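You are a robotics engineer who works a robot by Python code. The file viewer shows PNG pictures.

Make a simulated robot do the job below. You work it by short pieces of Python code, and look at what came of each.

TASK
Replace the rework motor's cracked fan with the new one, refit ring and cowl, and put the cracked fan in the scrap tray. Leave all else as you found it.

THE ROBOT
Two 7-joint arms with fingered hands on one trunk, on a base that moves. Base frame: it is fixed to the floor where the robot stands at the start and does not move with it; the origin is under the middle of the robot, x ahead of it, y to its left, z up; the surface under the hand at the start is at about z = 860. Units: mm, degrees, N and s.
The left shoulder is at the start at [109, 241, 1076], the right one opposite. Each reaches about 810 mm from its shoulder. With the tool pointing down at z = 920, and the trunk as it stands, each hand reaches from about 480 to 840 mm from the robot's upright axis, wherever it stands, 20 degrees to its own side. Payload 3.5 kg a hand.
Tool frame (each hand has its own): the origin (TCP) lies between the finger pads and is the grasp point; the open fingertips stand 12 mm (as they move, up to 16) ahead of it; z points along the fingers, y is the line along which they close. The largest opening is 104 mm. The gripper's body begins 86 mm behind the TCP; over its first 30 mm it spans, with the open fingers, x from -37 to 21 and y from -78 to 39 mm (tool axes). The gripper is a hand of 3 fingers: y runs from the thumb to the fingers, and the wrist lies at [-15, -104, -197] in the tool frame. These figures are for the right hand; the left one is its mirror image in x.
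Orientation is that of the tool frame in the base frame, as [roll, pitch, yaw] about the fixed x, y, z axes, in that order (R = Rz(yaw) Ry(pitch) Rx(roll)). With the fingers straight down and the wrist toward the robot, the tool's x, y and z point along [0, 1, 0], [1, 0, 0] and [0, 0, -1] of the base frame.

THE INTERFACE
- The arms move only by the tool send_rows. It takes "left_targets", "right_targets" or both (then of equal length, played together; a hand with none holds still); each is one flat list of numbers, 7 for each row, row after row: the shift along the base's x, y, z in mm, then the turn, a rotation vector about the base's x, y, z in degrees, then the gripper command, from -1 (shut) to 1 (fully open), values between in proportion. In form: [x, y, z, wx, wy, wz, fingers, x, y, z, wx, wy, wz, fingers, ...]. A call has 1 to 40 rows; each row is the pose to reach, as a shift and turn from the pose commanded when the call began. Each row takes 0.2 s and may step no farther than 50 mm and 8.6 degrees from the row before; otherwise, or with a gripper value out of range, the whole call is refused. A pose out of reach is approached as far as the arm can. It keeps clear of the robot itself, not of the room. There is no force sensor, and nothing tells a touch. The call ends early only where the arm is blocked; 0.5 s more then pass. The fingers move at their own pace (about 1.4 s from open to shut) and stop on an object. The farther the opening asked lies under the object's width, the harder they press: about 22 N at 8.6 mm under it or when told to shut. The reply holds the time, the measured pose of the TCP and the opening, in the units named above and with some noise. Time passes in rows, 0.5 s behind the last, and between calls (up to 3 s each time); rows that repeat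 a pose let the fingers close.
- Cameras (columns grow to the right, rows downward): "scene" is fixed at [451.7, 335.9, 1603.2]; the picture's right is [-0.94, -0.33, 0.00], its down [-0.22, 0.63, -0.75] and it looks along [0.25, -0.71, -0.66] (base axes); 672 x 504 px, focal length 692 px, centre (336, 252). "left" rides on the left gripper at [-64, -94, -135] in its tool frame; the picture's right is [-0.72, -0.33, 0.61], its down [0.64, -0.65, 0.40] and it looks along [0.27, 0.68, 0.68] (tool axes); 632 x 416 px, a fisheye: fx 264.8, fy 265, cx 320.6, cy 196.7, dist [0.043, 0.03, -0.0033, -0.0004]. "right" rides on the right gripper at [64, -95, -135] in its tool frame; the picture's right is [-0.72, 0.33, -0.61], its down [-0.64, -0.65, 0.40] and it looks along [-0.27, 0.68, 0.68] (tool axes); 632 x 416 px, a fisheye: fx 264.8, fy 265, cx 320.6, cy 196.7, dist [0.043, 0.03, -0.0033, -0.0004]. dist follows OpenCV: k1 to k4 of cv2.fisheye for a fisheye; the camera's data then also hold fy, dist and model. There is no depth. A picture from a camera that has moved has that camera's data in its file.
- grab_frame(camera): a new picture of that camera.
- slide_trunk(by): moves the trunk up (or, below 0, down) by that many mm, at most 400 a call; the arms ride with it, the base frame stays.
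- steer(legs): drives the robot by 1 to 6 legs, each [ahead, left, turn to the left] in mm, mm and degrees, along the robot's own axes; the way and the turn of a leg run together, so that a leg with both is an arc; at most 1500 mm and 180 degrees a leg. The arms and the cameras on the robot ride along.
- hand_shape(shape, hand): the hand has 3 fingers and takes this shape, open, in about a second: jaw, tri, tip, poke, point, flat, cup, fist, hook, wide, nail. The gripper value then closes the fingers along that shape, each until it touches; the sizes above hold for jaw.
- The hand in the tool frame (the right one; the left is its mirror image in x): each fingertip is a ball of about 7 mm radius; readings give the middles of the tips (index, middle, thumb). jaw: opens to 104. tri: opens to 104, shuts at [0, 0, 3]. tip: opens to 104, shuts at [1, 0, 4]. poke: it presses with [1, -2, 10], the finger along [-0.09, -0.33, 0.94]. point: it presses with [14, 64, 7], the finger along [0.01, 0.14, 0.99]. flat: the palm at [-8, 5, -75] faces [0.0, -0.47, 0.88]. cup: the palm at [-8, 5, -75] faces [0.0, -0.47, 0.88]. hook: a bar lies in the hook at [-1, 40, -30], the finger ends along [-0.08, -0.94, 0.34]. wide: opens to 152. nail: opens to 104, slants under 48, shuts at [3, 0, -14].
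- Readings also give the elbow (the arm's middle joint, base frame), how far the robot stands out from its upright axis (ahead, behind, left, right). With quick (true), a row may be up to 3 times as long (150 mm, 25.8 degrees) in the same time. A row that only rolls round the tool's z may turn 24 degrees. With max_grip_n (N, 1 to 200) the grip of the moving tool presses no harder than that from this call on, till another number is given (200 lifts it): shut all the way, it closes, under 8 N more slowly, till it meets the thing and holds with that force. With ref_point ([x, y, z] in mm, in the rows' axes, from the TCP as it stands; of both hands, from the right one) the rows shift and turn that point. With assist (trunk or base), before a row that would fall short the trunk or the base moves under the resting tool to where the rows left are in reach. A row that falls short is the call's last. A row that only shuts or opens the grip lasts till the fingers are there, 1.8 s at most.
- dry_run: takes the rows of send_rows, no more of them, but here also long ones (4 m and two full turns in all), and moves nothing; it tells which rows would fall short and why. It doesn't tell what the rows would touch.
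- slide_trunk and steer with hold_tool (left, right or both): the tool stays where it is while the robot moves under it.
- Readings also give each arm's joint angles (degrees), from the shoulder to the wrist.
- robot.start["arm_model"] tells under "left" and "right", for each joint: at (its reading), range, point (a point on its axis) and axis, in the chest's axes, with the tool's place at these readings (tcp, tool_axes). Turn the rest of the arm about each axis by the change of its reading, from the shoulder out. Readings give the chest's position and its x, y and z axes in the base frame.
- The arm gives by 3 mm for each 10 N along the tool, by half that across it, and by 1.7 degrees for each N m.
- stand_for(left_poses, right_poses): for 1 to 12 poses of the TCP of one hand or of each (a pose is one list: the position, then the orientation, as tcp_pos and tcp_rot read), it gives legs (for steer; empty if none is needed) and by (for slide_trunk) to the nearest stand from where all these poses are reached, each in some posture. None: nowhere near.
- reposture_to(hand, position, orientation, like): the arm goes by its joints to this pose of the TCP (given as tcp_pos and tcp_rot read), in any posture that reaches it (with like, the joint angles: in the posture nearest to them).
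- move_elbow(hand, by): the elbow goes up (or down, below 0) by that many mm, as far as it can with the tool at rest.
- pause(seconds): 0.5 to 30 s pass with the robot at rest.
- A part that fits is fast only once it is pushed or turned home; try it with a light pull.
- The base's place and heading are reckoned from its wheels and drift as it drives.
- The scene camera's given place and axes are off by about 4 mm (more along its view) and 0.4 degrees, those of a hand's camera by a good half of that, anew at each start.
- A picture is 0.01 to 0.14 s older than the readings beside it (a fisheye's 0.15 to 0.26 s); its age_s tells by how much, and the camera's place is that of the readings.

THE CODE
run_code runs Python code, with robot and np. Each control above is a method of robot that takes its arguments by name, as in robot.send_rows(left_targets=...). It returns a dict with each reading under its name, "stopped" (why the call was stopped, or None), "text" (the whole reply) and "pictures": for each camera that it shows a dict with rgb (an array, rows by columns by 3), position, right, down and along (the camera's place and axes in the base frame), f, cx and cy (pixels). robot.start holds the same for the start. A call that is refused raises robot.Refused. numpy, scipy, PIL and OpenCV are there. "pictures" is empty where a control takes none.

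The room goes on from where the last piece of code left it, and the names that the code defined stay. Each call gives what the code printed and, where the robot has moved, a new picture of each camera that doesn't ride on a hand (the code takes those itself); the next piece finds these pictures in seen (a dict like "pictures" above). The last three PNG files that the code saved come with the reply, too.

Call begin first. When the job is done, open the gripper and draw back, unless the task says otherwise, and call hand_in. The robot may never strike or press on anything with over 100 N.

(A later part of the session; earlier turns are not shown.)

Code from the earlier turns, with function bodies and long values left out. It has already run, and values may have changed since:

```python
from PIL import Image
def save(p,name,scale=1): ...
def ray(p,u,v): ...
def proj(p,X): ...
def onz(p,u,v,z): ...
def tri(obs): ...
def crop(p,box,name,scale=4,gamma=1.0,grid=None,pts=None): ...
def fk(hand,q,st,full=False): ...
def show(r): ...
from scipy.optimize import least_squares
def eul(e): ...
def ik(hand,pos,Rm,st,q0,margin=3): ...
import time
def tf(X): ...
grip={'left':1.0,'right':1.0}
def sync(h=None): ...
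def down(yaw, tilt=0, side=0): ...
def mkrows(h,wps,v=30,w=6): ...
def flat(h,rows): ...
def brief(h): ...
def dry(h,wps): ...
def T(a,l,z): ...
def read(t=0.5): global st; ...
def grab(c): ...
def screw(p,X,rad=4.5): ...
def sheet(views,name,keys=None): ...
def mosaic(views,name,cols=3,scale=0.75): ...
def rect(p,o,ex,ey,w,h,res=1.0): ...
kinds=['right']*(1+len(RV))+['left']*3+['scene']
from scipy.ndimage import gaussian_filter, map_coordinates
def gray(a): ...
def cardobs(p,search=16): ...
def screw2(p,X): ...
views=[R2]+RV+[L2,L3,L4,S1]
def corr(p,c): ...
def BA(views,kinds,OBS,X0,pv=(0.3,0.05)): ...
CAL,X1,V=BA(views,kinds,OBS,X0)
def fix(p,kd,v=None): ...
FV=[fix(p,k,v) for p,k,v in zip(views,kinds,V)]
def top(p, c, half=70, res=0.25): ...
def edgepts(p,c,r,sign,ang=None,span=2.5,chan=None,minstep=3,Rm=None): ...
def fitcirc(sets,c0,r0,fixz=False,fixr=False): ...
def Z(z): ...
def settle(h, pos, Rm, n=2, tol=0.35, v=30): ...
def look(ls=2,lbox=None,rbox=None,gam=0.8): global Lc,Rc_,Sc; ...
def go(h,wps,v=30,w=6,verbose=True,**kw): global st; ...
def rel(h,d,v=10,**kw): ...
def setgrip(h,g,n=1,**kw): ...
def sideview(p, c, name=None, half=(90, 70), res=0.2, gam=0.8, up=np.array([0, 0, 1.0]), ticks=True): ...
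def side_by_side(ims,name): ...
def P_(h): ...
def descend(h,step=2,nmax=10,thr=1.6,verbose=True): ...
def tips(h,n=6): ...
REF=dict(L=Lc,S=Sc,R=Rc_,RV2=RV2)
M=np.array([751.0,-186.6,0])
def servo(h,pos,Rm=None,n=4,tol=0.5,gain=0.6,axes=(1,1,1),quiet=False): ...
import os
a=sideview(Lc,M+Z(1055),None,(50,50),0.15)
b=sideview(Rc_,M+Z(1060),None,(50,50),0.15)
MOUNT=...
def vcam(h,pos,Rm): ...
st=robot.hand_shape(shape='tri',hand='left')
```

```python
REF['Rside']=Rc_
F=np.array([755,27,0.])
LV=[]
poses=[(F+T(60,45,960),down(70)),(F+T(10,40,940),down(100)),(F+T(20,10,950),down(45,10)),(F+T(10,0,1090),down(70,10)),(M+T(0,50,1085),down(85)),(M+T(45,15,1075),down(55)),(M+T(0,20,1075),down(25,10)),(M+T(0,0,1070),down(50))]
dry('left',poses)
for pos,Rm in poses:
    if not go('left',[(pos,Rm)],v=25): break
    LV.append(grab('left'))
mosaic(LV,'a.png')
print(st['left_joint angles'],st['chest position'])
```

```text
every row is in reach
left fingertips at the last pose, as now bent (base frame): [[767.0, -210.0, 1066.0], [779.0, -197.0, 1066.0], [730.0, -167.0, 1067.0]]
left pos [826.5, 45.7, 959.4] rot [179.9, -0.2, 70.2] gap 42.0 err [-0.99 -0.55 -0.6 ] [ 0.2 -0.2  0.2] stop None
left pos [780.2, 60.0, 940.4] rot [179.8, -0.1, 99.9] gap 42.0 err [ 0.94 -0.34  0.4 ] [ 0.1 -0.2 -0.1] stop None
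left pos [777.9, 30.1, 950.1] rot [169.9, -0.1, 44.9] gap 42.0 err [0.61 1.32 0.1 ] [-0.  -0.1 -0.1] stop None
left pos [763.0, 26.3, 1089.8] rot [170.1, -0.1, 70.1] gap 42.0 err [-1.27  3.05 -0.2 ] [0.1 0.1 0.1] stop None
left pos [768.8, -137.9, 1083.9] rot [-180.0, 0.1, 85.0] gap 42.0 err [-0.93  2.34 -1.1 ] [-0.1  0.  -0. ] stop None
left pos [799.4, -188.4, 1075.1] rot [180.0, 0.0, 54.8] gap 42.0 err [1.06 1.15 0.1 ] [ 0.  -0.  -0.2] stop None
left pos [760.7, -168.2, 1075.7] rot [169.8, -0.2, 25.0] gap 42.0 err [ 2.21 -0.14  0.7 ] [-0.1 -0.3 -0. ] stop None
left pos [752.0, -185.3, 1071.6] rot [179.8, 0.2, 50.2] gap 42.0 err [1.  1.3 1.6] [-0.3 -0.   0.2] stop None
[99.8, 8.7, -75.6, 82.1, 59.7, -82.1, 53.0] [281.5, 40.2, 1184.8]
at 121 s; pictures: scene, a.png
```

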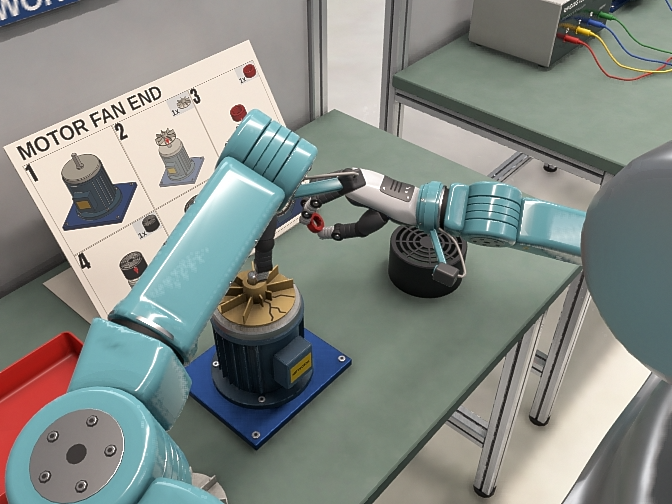

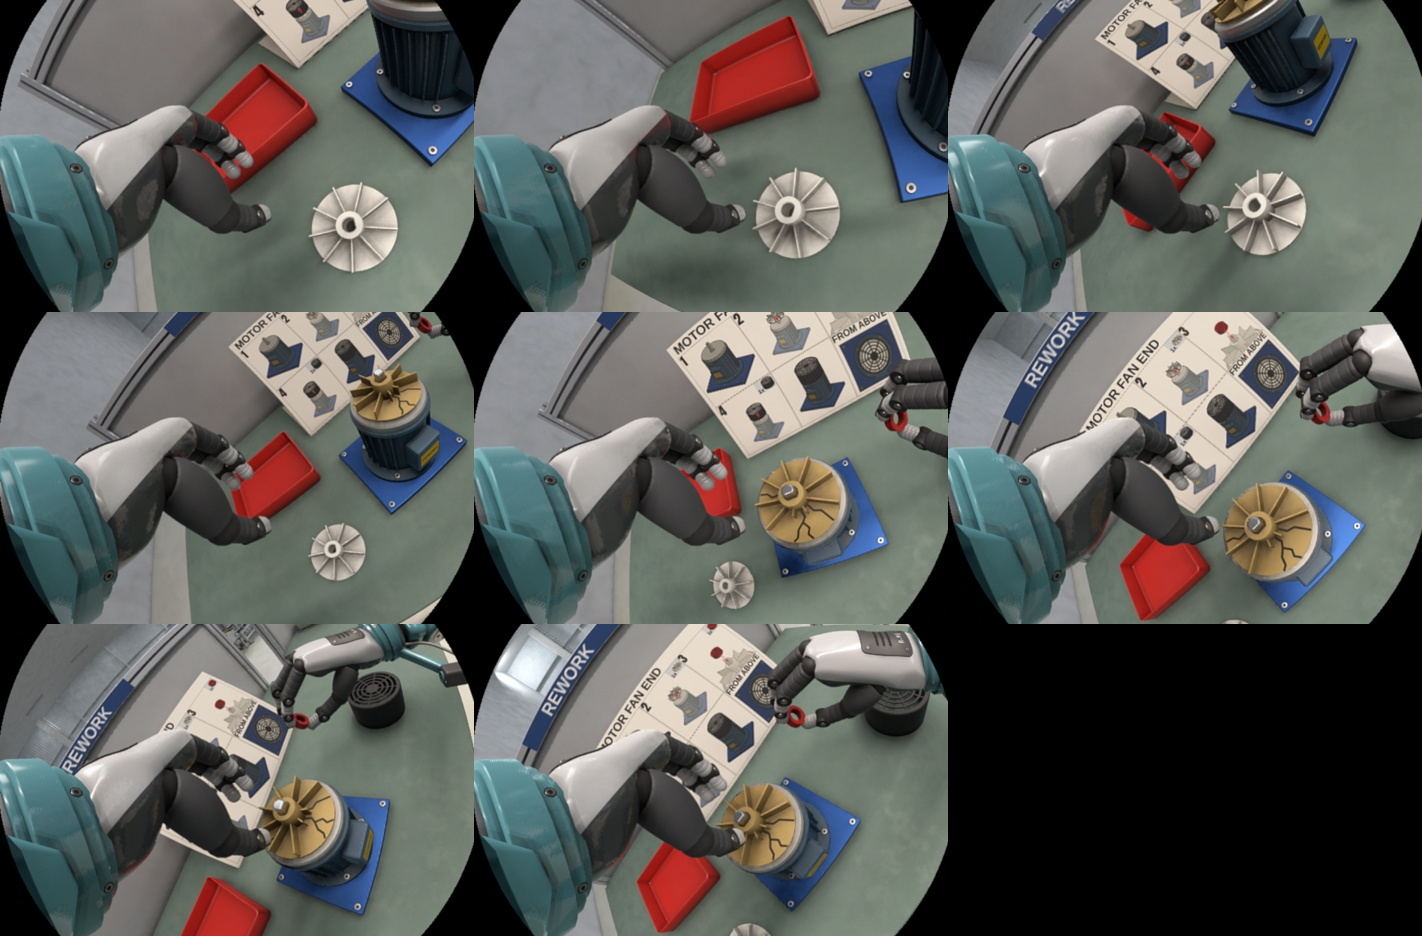

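```python
def screw2(p,X,search=2.5):
    u,v=proj(p,X); img=np.asarray(p['rgb'])
    if not(10<u<img.shape[1]-10 and 10<v<img.shape[0]-10): return None
    g=gaussian_filter(img[...,0].astype(float),0.5)
    ang=np.linspace(0,2*np.pi,16,endpoint=False)
    pts=proj(p,X+3.2*np.c_[np.cos(ang),np.sin(ang),0*ang])-proj(p,X)
    d=np.arange(-search,search+.01,.1); U,Vv=np.meshgrid(u+d,v+d)
    f=lambda s: np.log(map_coordinates(g,[Vv[...,None]+pts[:,1]*s,U[...,None]+pts[:,0]*s],order=1)+5).mean(-1)
    a,b,c=f(1),f(.25),f(2.0); s=a-b; s[(a-c)<0.3]=-9
    j,i=np.unravel_index(s.argmax(),s.shape)
    if s.max()<0.08 or i in(0,len(d)-1) or j in(0,len(d)-1): return None
    return np.array([U[j,i],Vv[j,i]])
X1['pBR']=X1['pFR']+X1['pBL']-X1['pFL']
SK=['pFL','pFR','pBL','pBR','fFL','fFR']
def getobs(p,kd):
    q=fix(p,kd); o=cardobs(q,10)
    for k in SK:
        s=screw2(q,X1[k])
        if s is not None: o[k]=s
    return o
Rraw=grab('right')
views=views+LV+[Rraw]; kinds=kinds+['left']*len(LV)+['right']
OBS=[getobs(p,k) for p,k in zip(views,kinds)]
print([len(o) for o in OBS])
t0=time.time()
CAL,X2,V=BA(views,kinds,OBS,X1); X1.update(X2); print(CAL,time.time()-t0); print(V[16:])
for k in SK: print(k,X1[k])
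FV=[fix(p,k,v) for p,k,v in zip(views,kinds,V)]
FL=FV[16:24]
side_by_side([Image.fromarray(top(p,F+Z(888),20,0.1)) for p in FL[:4]],'a.png')
side_by_side([Image.fromarray(top(p,M+Z(1041),20,0.1)) for p in FL[4:]],'b.png')
sideview(FV[-1],M+Z(1025),'c.png',(70,55),0.12)
```

```text
[22, 18, 18, 15, 13, 13, 14, 17, 21, 21, 21, 16, 22, 20, 19, 18, 4, 1, 0, 17, 18, 16, 2, 16, 13]
Traceback (most recent call last):
  File "code31", line 27, in <module>
    CAL,X2,V=BA(views,kinds,OBS,X1); X1.update(X2); print(CAL,time.time()-t0); print(V[16:])
             ~~^^^^^^^^^^^^^^^^^^^^
  File "code16", line 22, in BA
    s=least_squares(f,x0,max_nfev=40,x_scale='jac'); f(s.x)
  File "code16", line 16, in f
    r.append(((proj(q,X[idx])-np.array([o[keys[j]] for j in idx]))/0.3).ravel())
               ~~~~~~~~~~~~~~^~~~~~~~~~~~~~~~~~~~~~~~~~~~~~~~~~~~
ValueError: operands could not be broadcast together with shapes (0,2) (0,)
at 121 s; pictures: none, as the robot has not moved
```

```python
def getobs(p,kd,s1=10,s2=2.5,q=None):
    q=q or fix(p,kd); o=cardobs(q,s1)
    for k in SK:
        s=screw2(q,X1[k],s2)
        if s is not None: o[k]=s
    return o
def pnp(q,o,pr=(1.0,0.3)):
    ks=list(o); X=np.array([X1[k] for k in ks]); uv=np.array([o[k] for k in ks])
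    def f(c): return np.r_[((proj(corr(q,c),X)-uv)/0.2).ravel(),c/np.array([pr[0]]*3+[pr[1]]*3)]
    s=least_squares(f,np.zeros(6),loss='cauchy',f_scale=1.5)
    return s.x,np.median(np.abs(s.fun[:-6]))*.2
for i,p in enumerate(LV):
    q=fix(p,'left'); o=cardobs(q,20)
    print(i,len(o),p['age_s'],np.round(np.mean([o[k]-proj(q,X1[k]) for k in o],0),2) if o else None)
read(); p=grab('left'); q=fix(p,'left'); o=getobs(p,'left'); print(len(o),pnp(q,o))
LV2=[p]
```

```text
0 3 0.243 [-4.43  3.14]
1 0 0.225 None
2 8 0.248 [ 4.87 -7.01]
3 14 0.247 [-1.59  0.97]
4 14 0.247 [-0.75  0.39]
5 13 0.246 [ 1.52 -0.65]
6 4 0.246 [ 3.19 -5.3 ]
7 11 0.245 [-1.72  1.76]
16 (array([ 0.76,  0.43,  1.34,  0.19,  0.06, -0.13]), np.float64(0.0558126379604289))
at 121 s; pictures: scene
```

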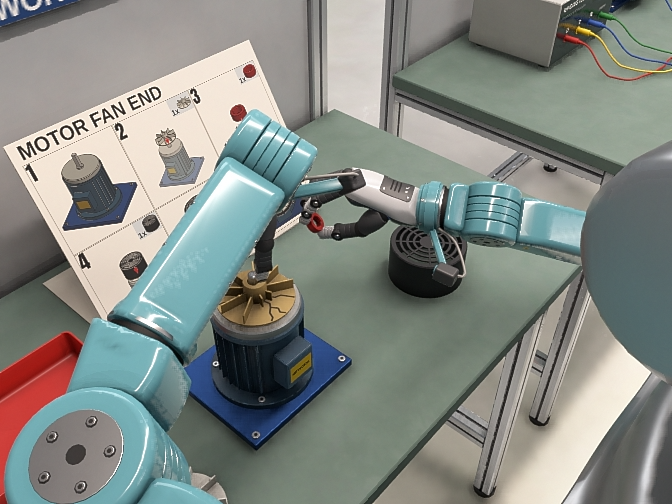

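```python
poses=[(M+T(0,20,1075),down(25,10)),(M+T(45,15,1075),down(55)),(M+T(0,50,1085),down(85)),(M+T(-40,90,1085),down(60,25)),(M+T(-10,15,1075),down(70,0))]
for pos,Rm in poses:
    if not go('left',[(pos,Rm)],v=25,verbose=False): break
    read(0.7); LV2.append(grab('left'))
Rraw=grab('right')
views=views[:16]+LV2+[Rraw]; kinds=kinds[:16]+['left']*len(LV2)+['right']
OBS=OBS[:16]+[getobs(p,k) for p,k in zip(views[16:],kinds[16:])]
print([len(o) for o in OBS])
t0=time.time()
CAL,X2,V=BA(views,kinds,OBS,X1); X1.update(X2); print(CAL,time.time()-t0); print(V[12:])
for k in SK: print(k,X1[k])
print('centre',(X1['pFR']+X1['pBL'])/2,(X1['pFL']+X1['pBR'])/2)
FV=[fix(p,k,v) for p,k,v in zip(views,kinds,V)]
FL=FV[16:22]
side_by_side([Image.fromarray(top(p,M+Z(1041),20,0.1)) for p in FL[2:]],'b.png')
sideview(FV[-1],M+Z(1025),'c.png',(70,55),0.12)
```

```text
[22, 18, 18, 15, 13, 13, 14, 17, 21, 21, 21, 16, 22, 20, 19, 18, 16, 11, 16, 15, 22, 20, 13]
median px 0.06854284385011056 90% 0.19310144729893178
{'right': array([ 2.37,  0.99, -2.3 ,  0.05,  0.22, -0.06]), 'left': array([ 0.01, -0.96, -4.6 , -0.24,  0.05,  0.01]), 'scene': array([-2.64,  5.97,  7.38,  0.39, -0.6 , -0.8 ])} 29.235552310943604
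[[-0.08  0.23  0.13 -0.07 -0.03  0.01]
 [-0.47  0.49 -0.04 -0.2  -0.13  0.01]
 [ 0.22  0.14 -0.47  0.01  0.07  0.01]
 [-0.    0.    0.    0.   -0.   -0.  ]
 [ 0.12  0.08  0.29 -0.04  0.01 -0.08]
 [ 0.09 -0.24 -0.22  0.06  0.02 -0.01]
 [-0.23 -0.31 -0.16  0.11 -0.03  0.02]
 [-0.07 -0.6   0.11  0.09 -0.03 -0.04]
 [ 0.28 -0.41  0.45  0.09  0.06  0.02]
 [ 0.14  0.6  -0.2  -0.06  0.06  0.07]
 [ 0.36 -0.29 -0.    0.05  0.09  0.01]]
pFL [713.55 -87.28 875.82]
pFR [ 657.05 -236.64  875.13]
pBL [ 843.96 -136.66  876.08]
pBR [ 787.52 -285.93  875.68]
fFL [ 725.58 -131.27  885.62]
fFR [ 695.18 -211.76  885.32]
centre [ 750.51 -186.65  875.61] [ 750.54 -186.6   875.75]
at 132 s; pictures: scene, b.png, c.png
```

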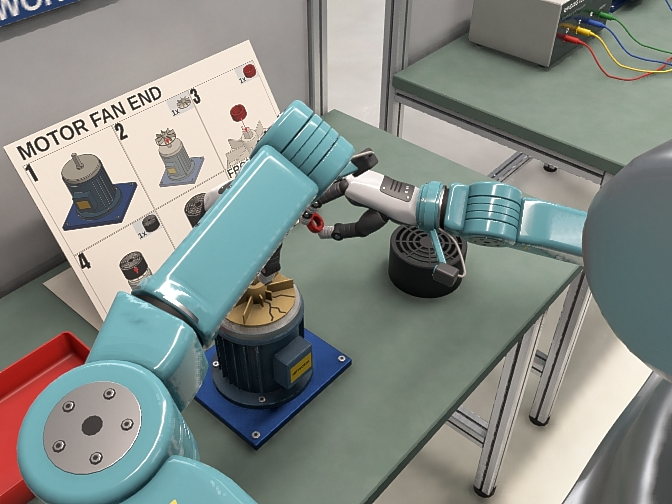

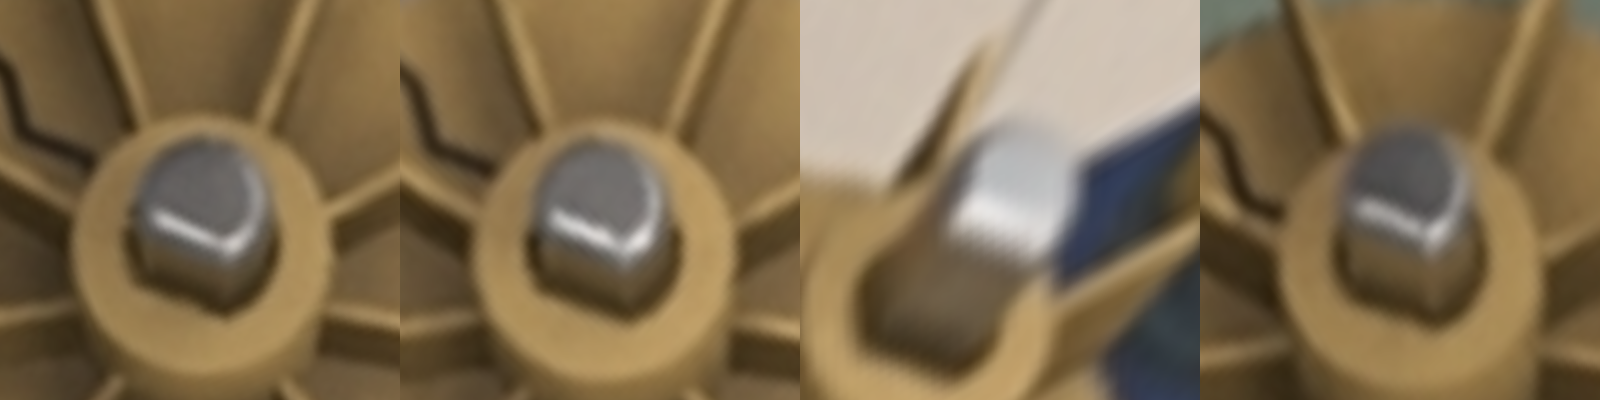

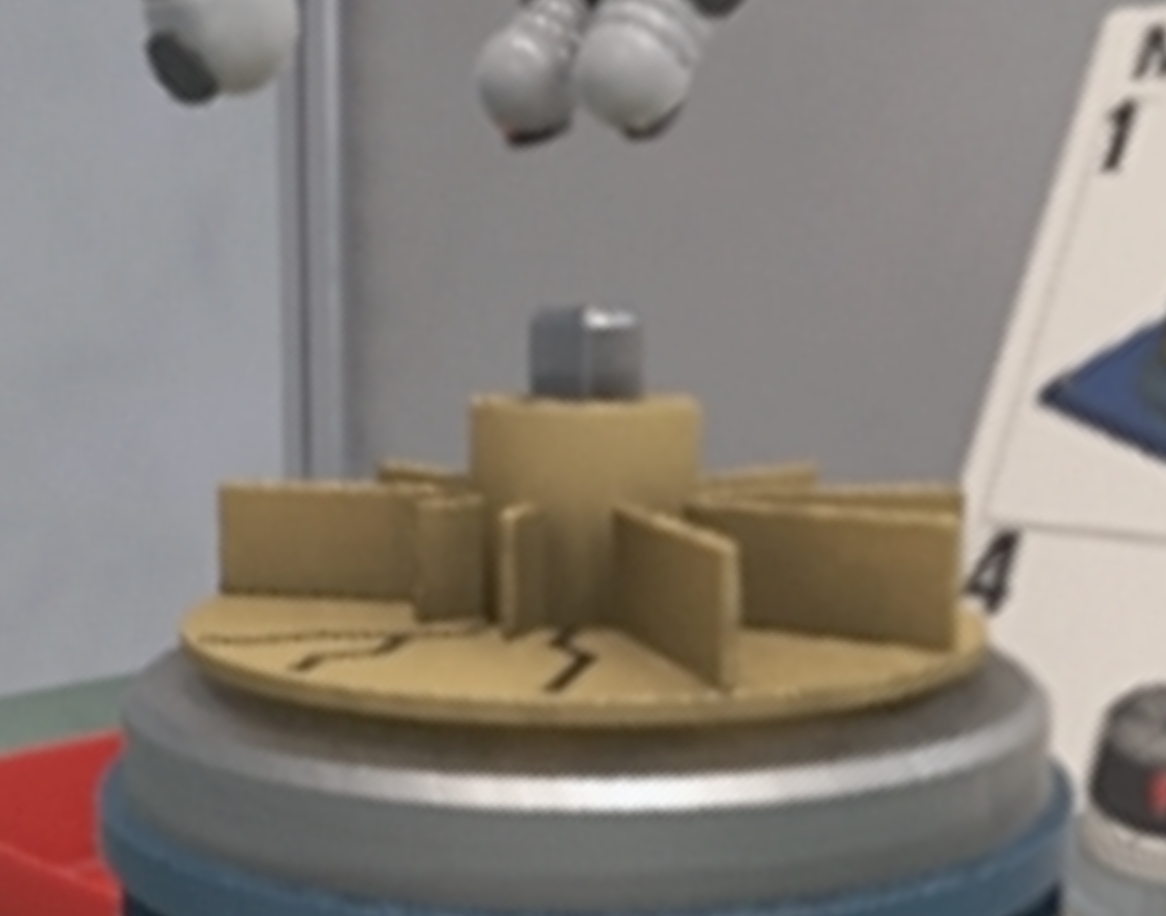

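```python
M=np.array([750.5,-186.6,0]); REF['Rside']=FV[-1]
def blades(p,c,Rm=np.eye(3),r=(20,44),plot=False):
    g=np.asarray(p['rgb']).astype(float).mean(-1); angs=np.arange(0,360,0.25); rr=np.linspace(*r,25)
    def prof(off):
        a=np.radians(angs)[:,None]; d=np.stack([np.cos(a)*rr-np.sin(a)*off,np.sin(a)*rr+np.cos(a)*off,0*a*rr],-1)@Rm.T
        uv=proj(p,np.array(c)+d); return map_coordinates(g,[uv[...,1],uv[...,0]],order=1,mode='nearest')
    a,b,c_=prof(0),prof(2.2),prof(-2.2)
    s=np.median(np.minimum(a-b,a-c_)*0.7+0.15*(2*a-b-c_),1)
    fold=np.clip(s,0,None).reshape(10,-1); ph=angs[gaussian_filter(fold.sum(0),2,mode='wrap').argmax()]
    each=[]
    for k in range(10):
        i0=int(round((ph+36*k)/0.25)); idx=np.arange(i0-16,i0+17)%len(angs); j=s[idx].argmax()
        each.append((round(ph+(j-16)*.25,1),int(s[idx][j])))
    return ph,each
for p in FL: print(blades(p,M+Z(1020.3)))
side_by_side([Image.fromarray(top(p,M+Z(1020.3),55,0.2)) for p in FL[2:4]+FL[5:]],'b.png')
```

```text
(np.float64(4.0), [(np.float64(6.2), 0), (np.float64(4.8), 0), (np.float64(7.2), -1), (np.float64(0.2), -4), (np.float64(1.0), -1), (np.float64(3.2), 0), (np.float64(3.8), 41), (np.float64(8.0), 26), (np.float64(0.0), -9), (np.float64(7.8), -2)])
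(np.float64(11.0), [(np.float64(7.0), -2), (np.float64(12.0), -2), (np.float64(14.8), -1), (np.float64(13.2), -2), (np.float64(12.8), 2), (np.float64(10.8), 12), (np.float64(7.0), 1), (np.float64(8.2), 19), (np.float64(11.0), 30), (np.float64(12.5), 8)])
(np.float64(3.25), [(np.float64(5.0), 0), (np.float64(3.5), 8), (np.float64(5.0), 0), (np.float64(6.0), -4), (np.float64(6.8), 0), (np.float64(3.0), 0), (np.float64(3.2), 38), (np.float64(6.8), 27), (np.float64(-0.8), -3), (np.float64(0.0), -1)])
(np.float64(3.0), [(np.float64(1.5), 0), (np.float64(4.0), 10), (np.float64(4.2), 0), (np.float64(6.8), -4), (np.float64(0.8), 0), (np.float64(4.2), 0), (np.float64(2.5), 41), (np.float64(6.5), 28), (np.float64(-0.5), -2), (np.float64(-1.0), -2)])
(np.float64(27.25), [(np.float64(31.2), 0), (np.float64(23.2), 10), (np.float64(27.5), 44), (np.float64(31.2), -2), (np.float64(31.2), 0), (np.float64(28.2), 0), (np.float64(31.2), -1), (np.float64(23.2), -2), (np.float64(31.2), 2), (np.float64(23.2), 1)])
(np.float64(5.0), [(np.float64(3.5), 0), (np.float64(4.5), 10), (np.float64(9.0), -1), (np.float64(4.5), -3), (np.float64(2.8), 0), (np.float64(4.0), 0), (np.float64(5.0), 39), (np.float64(9.0), 21), (np.float64(3.8), -6), (np.float64(3.5), -1)])
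at 132 s; pictures: b.png
```

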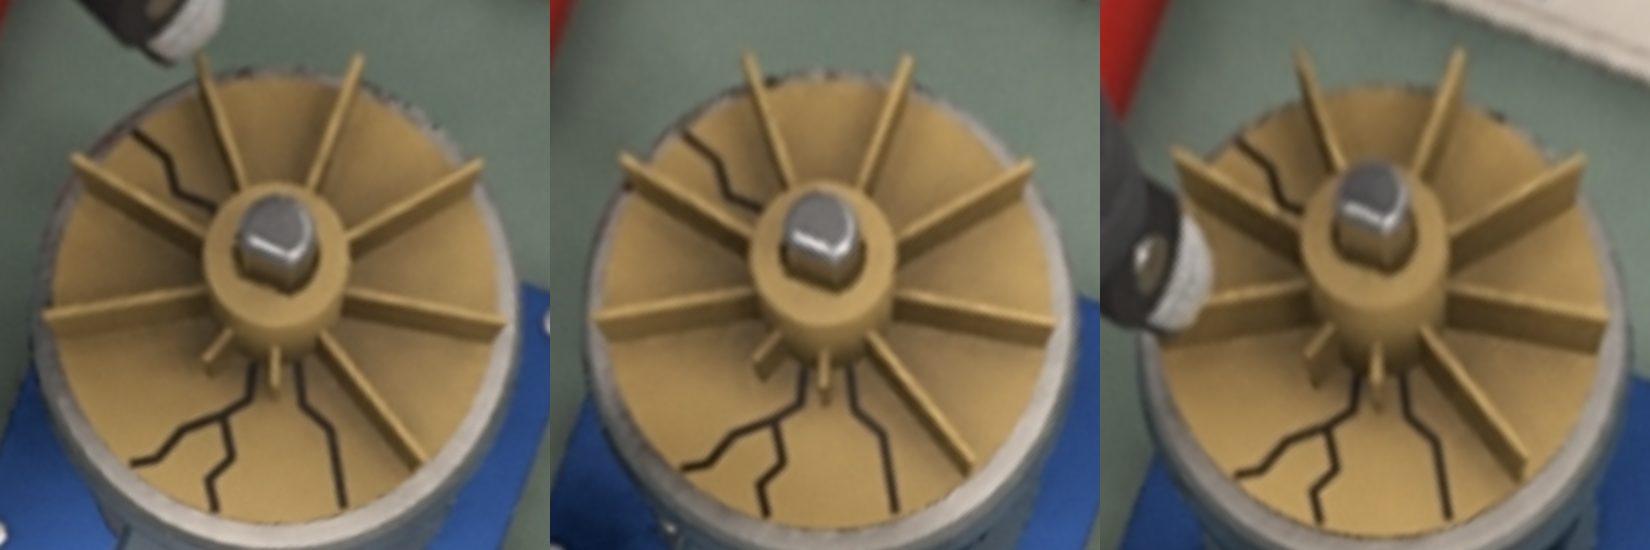

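```python
def blades(p,c,Rm=np.eye(3),r=(20,44)):
    g=np.asarray(p['rgb']).astype(float).mean(-1); angs=np.arange(0,360,0.25); rr=np.linspace(*r,25)
    def prof(off):
        a=np.radians(angs)[:,None]; d=np.stack([np.cos(a)*rr-np.sin(a)*off,np.sin(a)*rr+np.cos(a)*off,0*a*rr],-1)@Rm.T
        uv=proj(p,np.array(c)+d); return map_coordinates(g,[uv[...,1],uv[...,0]],order=1,mode='nearest')
    a,b,c_=prof(0),prof(2.2),prof(-2.2)
    s=np.median(np.minimum(a-b,a-c_)*0.7+0.15*(2*a-b-c_),1)
    fold=np.clip(s,0,None).reshape(9,-1); ph=angs[gaussian_filter(fold.sum(0),2,mode='wrap').argmax()]
    each=[]
    for k in range(9):
        i0=int(round((ph+40*k)/0.25)); idx=np.arange(i0-16,i0+17)%len(angs); j=s[idx].argmax()
        each.append((float(round(ph+(j-16)*.25,1)),int(s[idx][j])))
    return float(ph),each
for p in FL: print(blades(p,M+Z(1020.3)))
def look(refine=True,wait=True):
    global Lc,Rc_,Sc
    if wait: read(0.5)
    Lc=fix(grab('left'),'left'); Rc_=fix(grab('right'),'right'); Sc=fix(grab('scene'),'scene')
    if refine:
        out=[]
        for q in (Lc,Rc_):
            o=getobs(None,None,8,2.5,q=q)
            if len(o)>=6:
                c,e=pnp(q,o,(0.5,0.12)); q=corr(q,c); q['nobs']=(len(o),round(e,2))
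            else: q['nobs']=(len(o),None)
            out.append(q)
        Lc,Rc_=out
RG=down(69); tgt=M-0.95*RG[:,1]
go('left',[(tgt+Z(1055),RG)],v=8); servo('left',tgt+Z(1055),RG,n=2)
rel('left',[0,0,-21],v=4); servo('left',tgt+Z(1032.5),RG,n=3,tol=0.8)
look(); print(Lc['nobs'],Rc_['nobs'])
side_by_side([sideview(Rc_,M+Z(1030),None,(55,45),0.13),sideview(Lc,M+Z(1030),None,(50,45),0.13)],'a.png')
```

```text
(19.5, [(18.0, 14), (22.0, 0), (19.2, 18), (18.5, -1), (23.2, 0), (19.8, 41), (20.0, 26), (19.5, 25), (18.5, 28)])
(19.25, [(17.8, 23), (18.8, 34), (19.0, 45), (22.8, 6), (23.0, 6), (20.8, 26), (20.2, 19), (19.0, 30), (16.5, 8)])
(19.25, [(18.8, 28), (18.8, 31), (19.8, 38), (22.8, 1), (23.0, 0), (19.2, 38), (18.8, 27), (18.2, 33), (18.8, 35)])
(19.25, [(19.5, 27), (19.5, 31), (20.0, 34), (17.8, 0), (17.0, 0), (18.5, 41), (18.5, 28), (18.8, 26), (19.2, 39)])
(19.25, [(15.2, 2), (18.0, 22), (19.5, 44), (23.2, 1), (17.8, 5), (21.2, 20), (20.2, 18), (19.2, 38), (17.2, -11)])
(18.25, [(17.8, 17), (17.5, 27), (18.0, 26), (21.5, 0), (19.5, 0), (21.0, 39), (21.0, 21), (20.0, 18), (18.8, 33)])
left pos [750.1, -186.9, 1055.6] rot [-180.0, -0.2, 69.1] gap 42.0 err [ 0.49 -0.64  0.6 ] [ 0.2 -0.1  0.1] stop None
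left at [748.1, -185.9, 1055.4] [179.9, -0.1, 69.0] off [-1.51  0.36  0.4 ] gap 42.0 tries 2
left pos [747.6, -185.1, 1035.2] rot [-180.0, -0.1, 69.0] gap 42.0 err [-0.17  0.93  2.28] [ 0.3 -0.1  0.1] stop None
left at [749.7, -185.9, 1033.5] [-180.0, 0.6, 69.2] off [0.09 0.36 1.  ] gap 42.0 tries 3
(17, np.float64(0.1)) (13, np.float64(0.04))
at 138 s; pictures: scene, a.png
```

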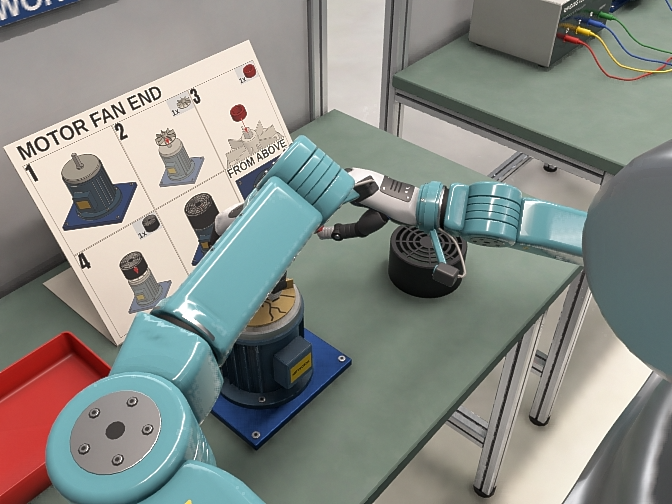

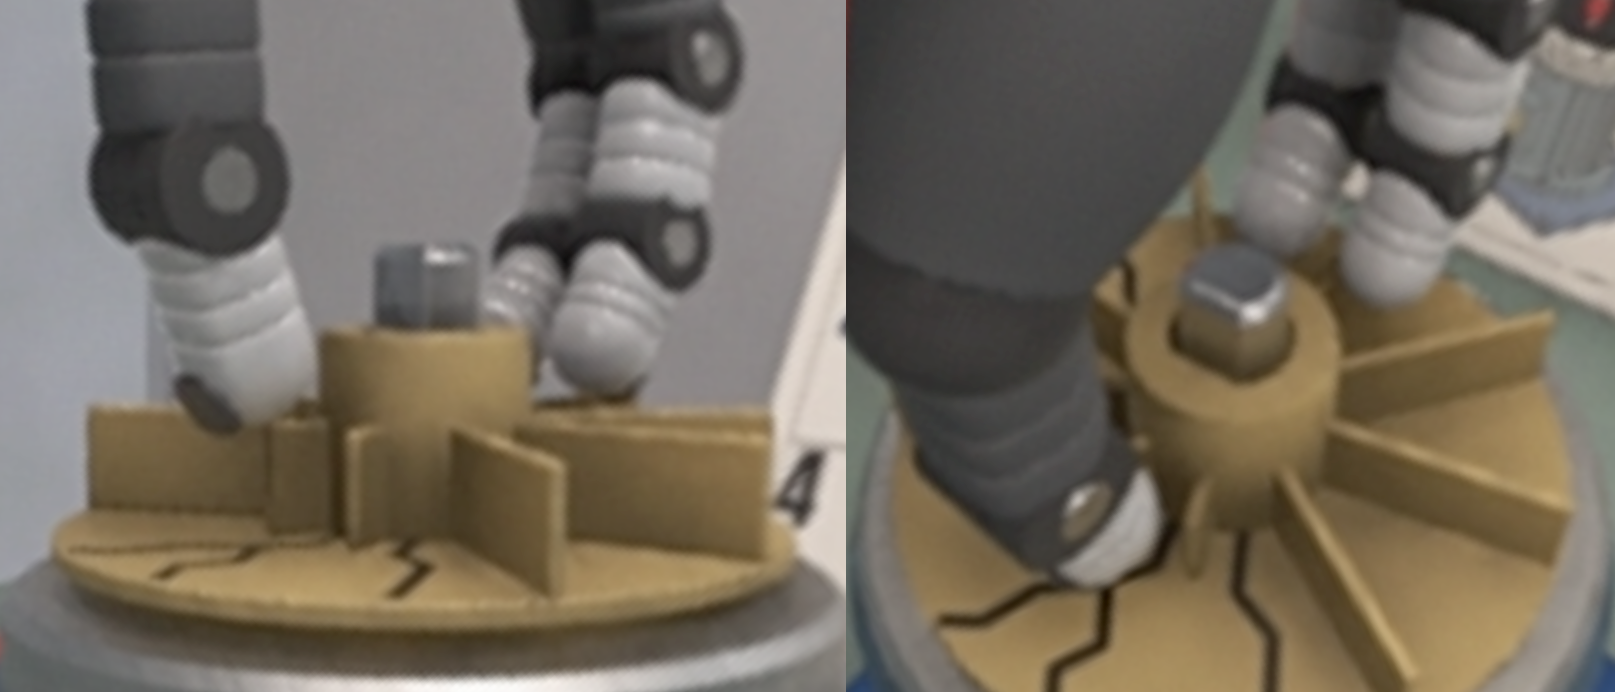

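```python
rel('left',[0,0,-2]); 
if P_('left')[2]>1032: rel('left',[0,0,-1])
setgrip('left',-1,n=2); look(); brief('left'); print(st['left_fingertips'])
OLD=dict(L=Lc,R=Rc_,pos=P_('left'),rot=st['left_tcp_rot'])
a=sideview(Rc_,M+Z(1030),None,(55,45),0.15)
for i in range(4):
    rel('left',[0,0,2],v=2); print(st['left_fingertips'])
look()
side_by_side([a,sideview(Rc_,M+Z(1030),None,(55,45),0.15)],'a.png')
```

```text
left pos [749.6, -187.2, 1030.2] rot [-180.0, 0.6, 69.2] gap 42.0 err [ 1.81 -0.04  0.12] [-0.2  0.1  0.3] stop None
left pos [750.1, -187.5, 1030.2] rot [179.7, 0.6, 69.1] gap 20.1 err [ 2.31 -0.34  0.12] [-0.3 -0.2  0.2] stop None
left pos [750.1, -187.5, 1030.2] rot [179.7, 0.6, 69.1] gap 20.1 err [ 2.31 -0.34  0.12] [-0.3 -0.2  0.2] stop None
[[-9.4, 17.4, 3.8], [8.2, 19.2, 3.6], [0.0, -16.9, 1.7]]
left pos [750.1, -187.4, 1030.5] rot [179.8, 0.6, 69.0] gap 20.2 err [ 2.31 -0.24 -1.58] [-0.3 -0.1  0.1] stop None
[[-9.4, 17.4, 3.8], [8.2, 19.2, 3.6], [0.0, -16.9, 1.7]]
left pos [749.4, -187.4, 1033.5] rot [-180.0, 0.6, 69.2] gap 20.2 err [ 1.61 -0.24 -0.58] [-0.2  0.1  0.3] stop None
[[-9.4, 17.4, 3.8], [8.2, 19.2, 3.6], [0.0, -16.9, 1.7]]
left pos [749.3, -187.3, 1036.2] rot [-180.0, 0.6, 69.2] gap 20.2 err [ 1.51 -0.14  0.12] [-0.2  0.1  0.3] stop None
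[[-9.4, 17.4, 3.8], [8.2, 19.2, 3.6], [0.0, -16.9, 1.7]]
left pos [749.2, -188.0, 1036.9] rot [-180.0, 0.6, 69.2] gap 20.2 err [ 1.41 -0.84 -1.18] [-0.2  0.1  0.3] stop None
[[-9.4, 17.4, 3.8], [8.2, 19.2, 3.6], [0.0, -16.9, 1.7]]
at 143 s; pictures: scene, a.png
```

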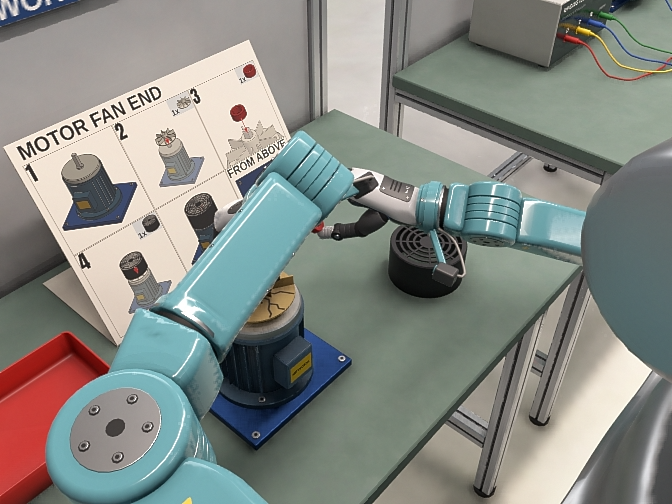

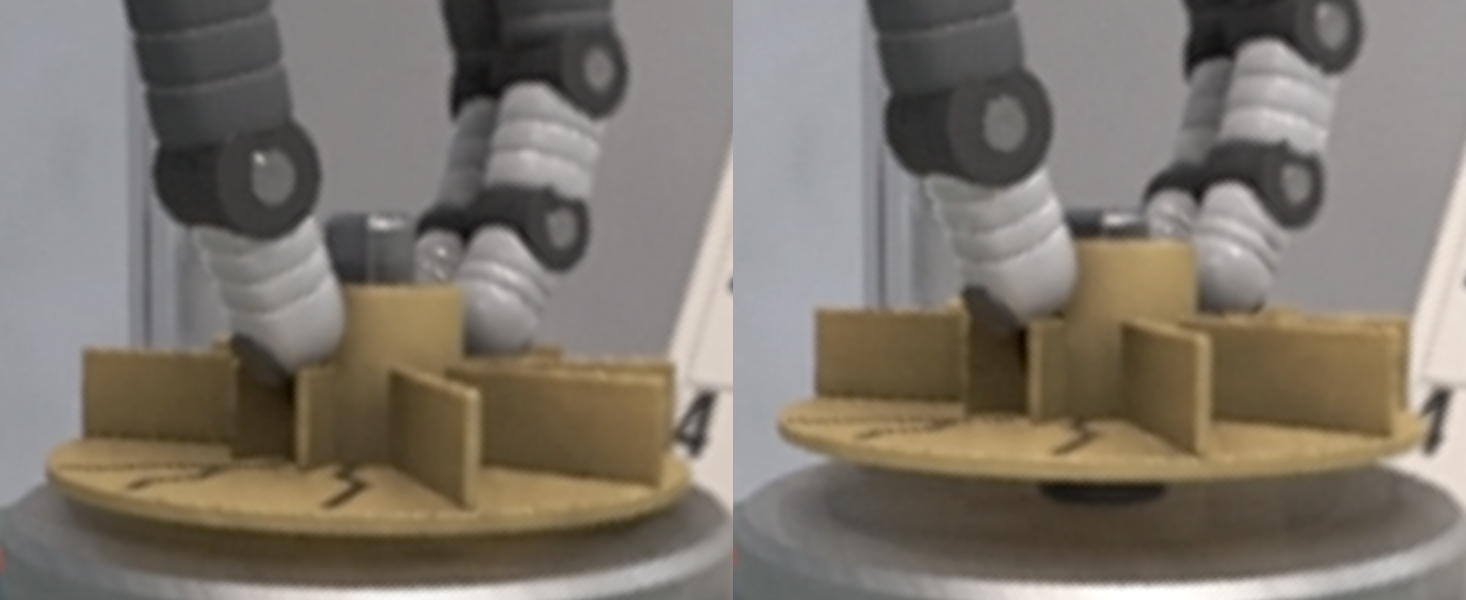

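```python
for dz in (10,12,12,25):
    rel('left',[0,0,dz],v=4)
look()
sideview(Rc_,M+Z(1045),'a.png',(65,60),0.13)
print('tray')
A=FV[3]; B=FV[14]
for k,p in dict(A=A,B=B).items(): crop(p,(90,40,260,200) if k=='A' else (280,250,450,416),k+'.png',4,grid=20)
side_by_side([Image.open('A.png'),Image.open('B.png')],'b.png'); os.remove('A.png'); os.remove('B.png')
o=np.array([1150,150,900.]); 
side_by_side([Image.fromarray(top(p,[985,-5,895],160,0.6)) for p in (FV[3],FV[9],FV[1])],'c.png')
```

```text
left pos [749.7, -187.6, 1045.7] rot [179.8, 0.7, 69.2] gap 20.2 err [ 1.91 -0.44 -2.38] [-0.4 -0.1  0.3] stop None
left pos [750.5, -186.6, 1058.8] rot [179.9, 0.6, 69.2] gap 20.2 err [ 2.71  0.56 -1.28] [-0.3 -0.   0.3] stop None
left pos [747.7, -185.9, 1071.2] rot [-179.9, 0.6, 69.2] gap 20.2 err [-0.09  1.26 -0.88] [-0.2  0.2  0.3] stop None
left pos [748.6, -188.4, 1096.4] rot [-180.0, 0.6, 69.2] gap 20.7 err [ 0.81 -1.24 -0.68] [-0.2  0.1  0.3] stop None
tray
at 149 s; pictures: scene, a.png, b.png, c.png
```

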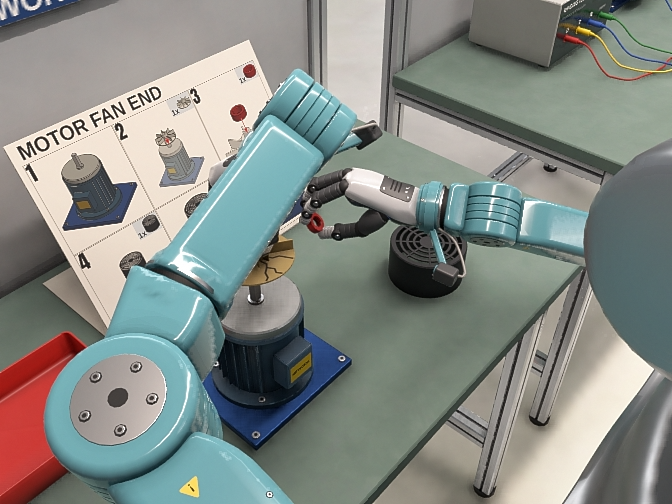

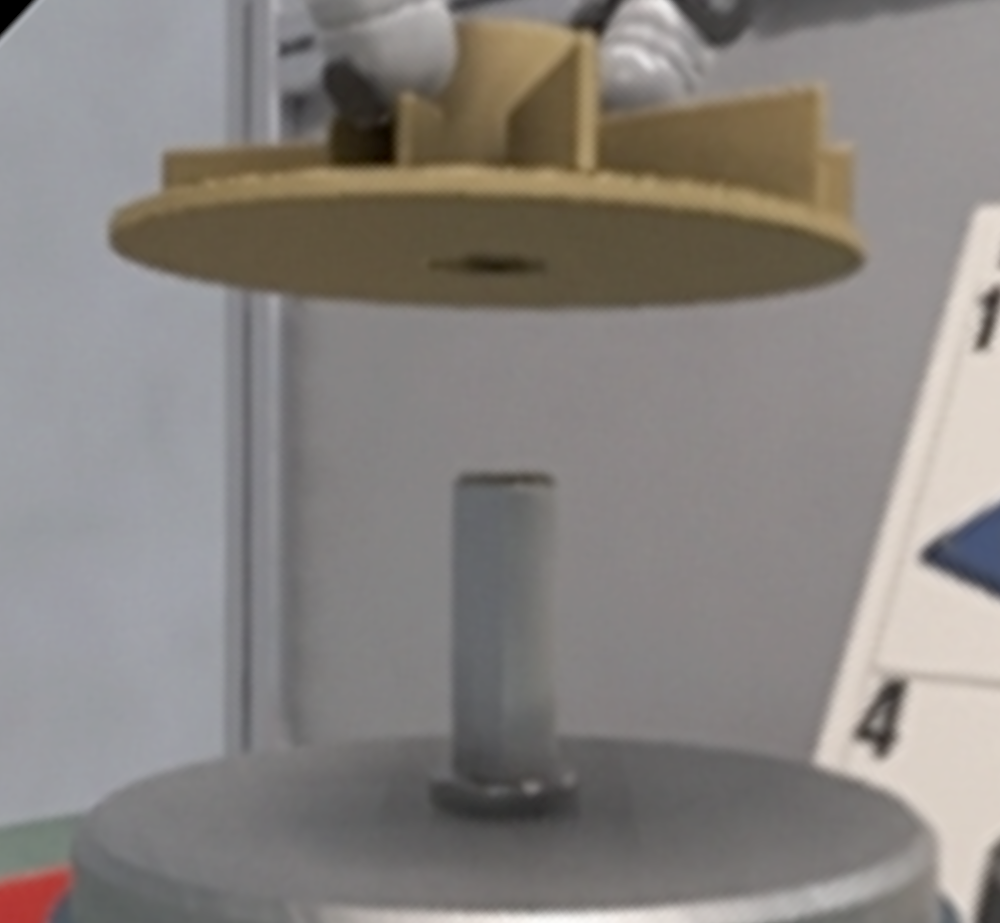

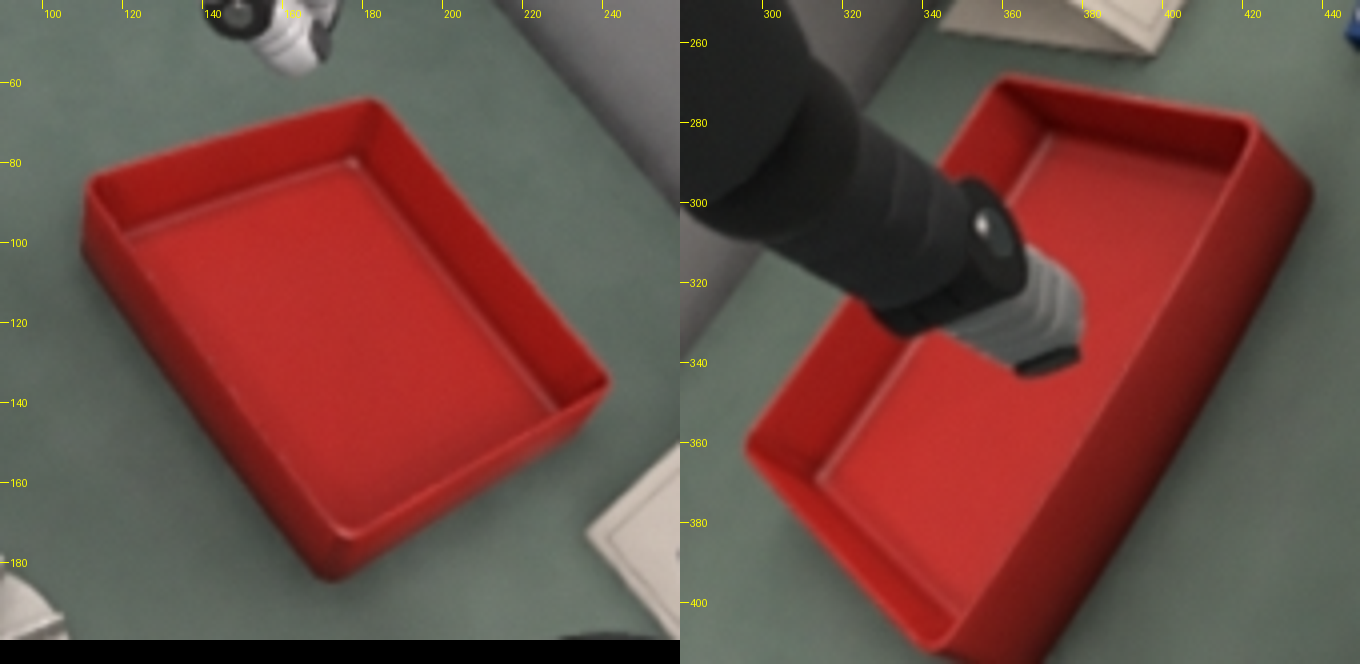

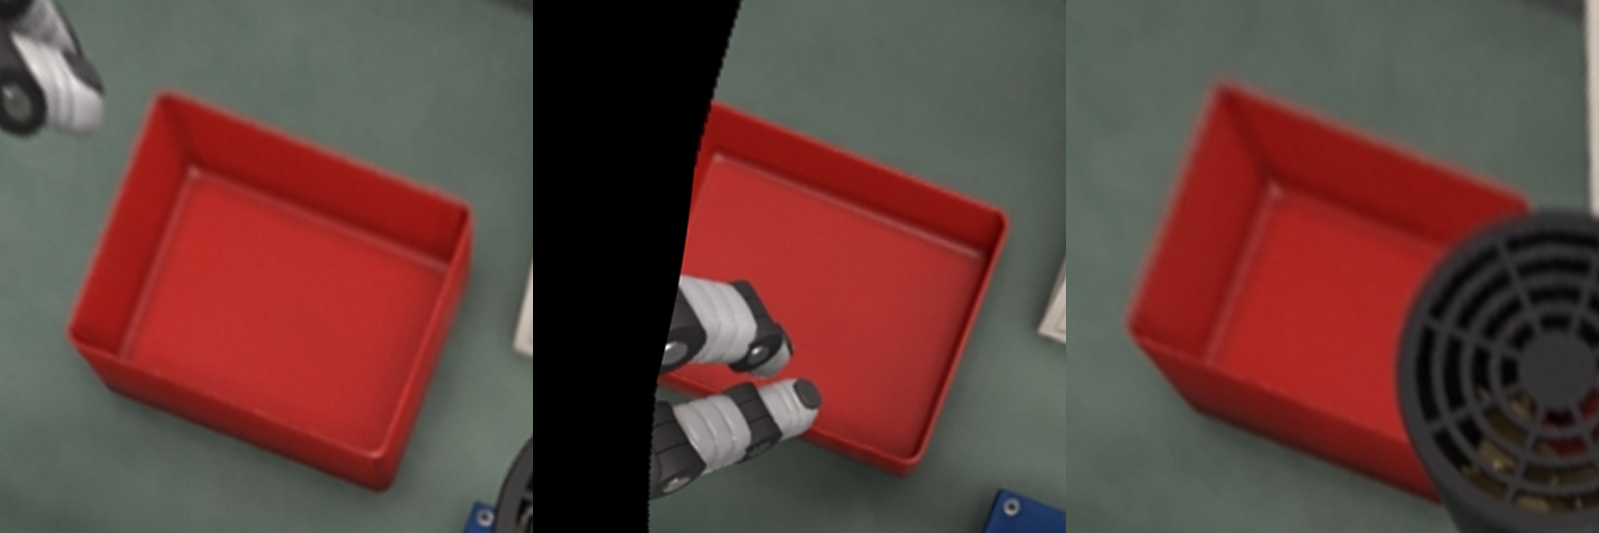

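```python
OLD['lift']=dict(L=Lc,R=Rc_,pos=P_('left'),rot=st['left_tcp_rot'])
cs=[]
for a,b in [((112,84),(342,412)),((183,64),(296,361)),((242,135),(360,268)),((176,175),(423,279))]:
    X,e=tri([(A,*a),(B,*b)]); cs.append(X); print(X,tf(X),e)
TR=np.mean(cs,0); print(TR,tf(TR)); TR[2]=0
TP=TR+T(-8,5,0)
wps=[(M+T(20,130,1095),down(70)),(TP+Z(1020),down(70)),(TP+Z(930),down(70)),(TP+Z(890),down(70))]
dry('left',wps)
```

```text
[935.94 107.84 905.83] [827.39 450.59 905.83] [0.5, 0.5]
[1075.43   54.    906.31] [976.89 452.93 906.31] [0.5, 0.5]
[1004.73 -126.36  908.8 ] [978.9  259.22 908.8 ] [0.8, 0.8]
[863.89 -73.83 907.7 ] [828.64 255.16 907.7 ] [1.5, 1.5]
[970.    -9.59 907.16] [902.96 354.48 907.16]
every row is in reach
left fingertips at the last pose, as now bent (base frame): [[978.0, -15.0, 886.0], [985.0, 0.0, 886.0], [949.0, 5.0, 888.0]]
at 149 s; pictures: scene
```

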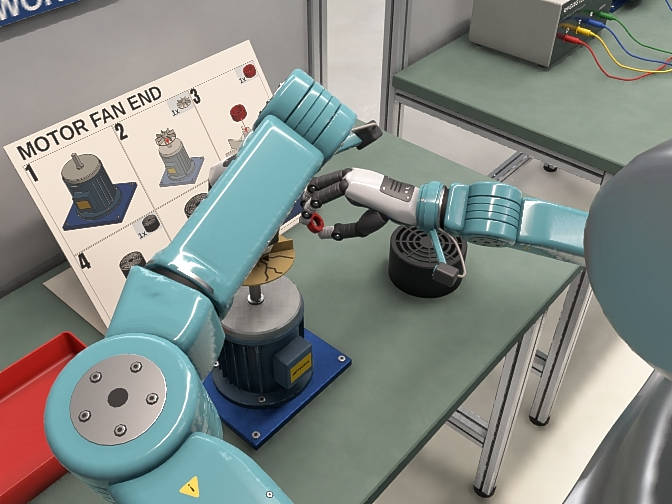

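```python
go('left',wps[:2]+[(TP+Z(945),down(70))],v=22)
look(refine=False); crop(Lc,(250,100,632,416),'a.png',2.5,gamma=.8)
print(st['left_joint angles'])
go('left',[(TP+Z(902),down(70))],v=8)
print(descend('left',2.5,8,2.5))
look(refine=False); crop(Lc,(250,100,632,416),'b.png',2.5,gamma=.8)
```

```text
left pos [964.4, -2.6, 944.6] rot [179.9, -0.1, 69.9] gap 20.6 err [-0.05 -0.64 -0.4 ] [ 0.1 -0.1 -0.1] stop None
[88.2, 26.2, -78.5, 60.2, 56.1, -61.4, 39.5]
left pos [966.1, -3.2, 903.1] rot [179.9, 0.0, 69.9] gap 20.6 err [ 1.65 -1.24  1.1 ] [-0.  -0.1 -0.1] stop None
  z [965.4, -2.3, 900.7] [179.9, 0.0, 69.9] lag 0.1 gap 20.6
  z [965.3, -2.2, 898.0] [179.9, 0.0, 69.9] lag -0.1 gap 20.6
  z [965.8, -1.8, 894.9] [179.9, 0.0, 69.9] lag -0.7 gap 20.6
  z [966.5, -1.4, 893.5] [179.9, 0.0, 69.9] lag 0.4 gap 20.6
  z [965.8, -0.6, 891.8] [179.7, 0.0, 69.9] lag 1.2 gap 20.5
  z [965.6, -1.8, 890.7] [179.6, 0.0, 70.0] lag 2.6 gap 20.9
True
at 159 s; pictures: scene, a.png, b.png
```

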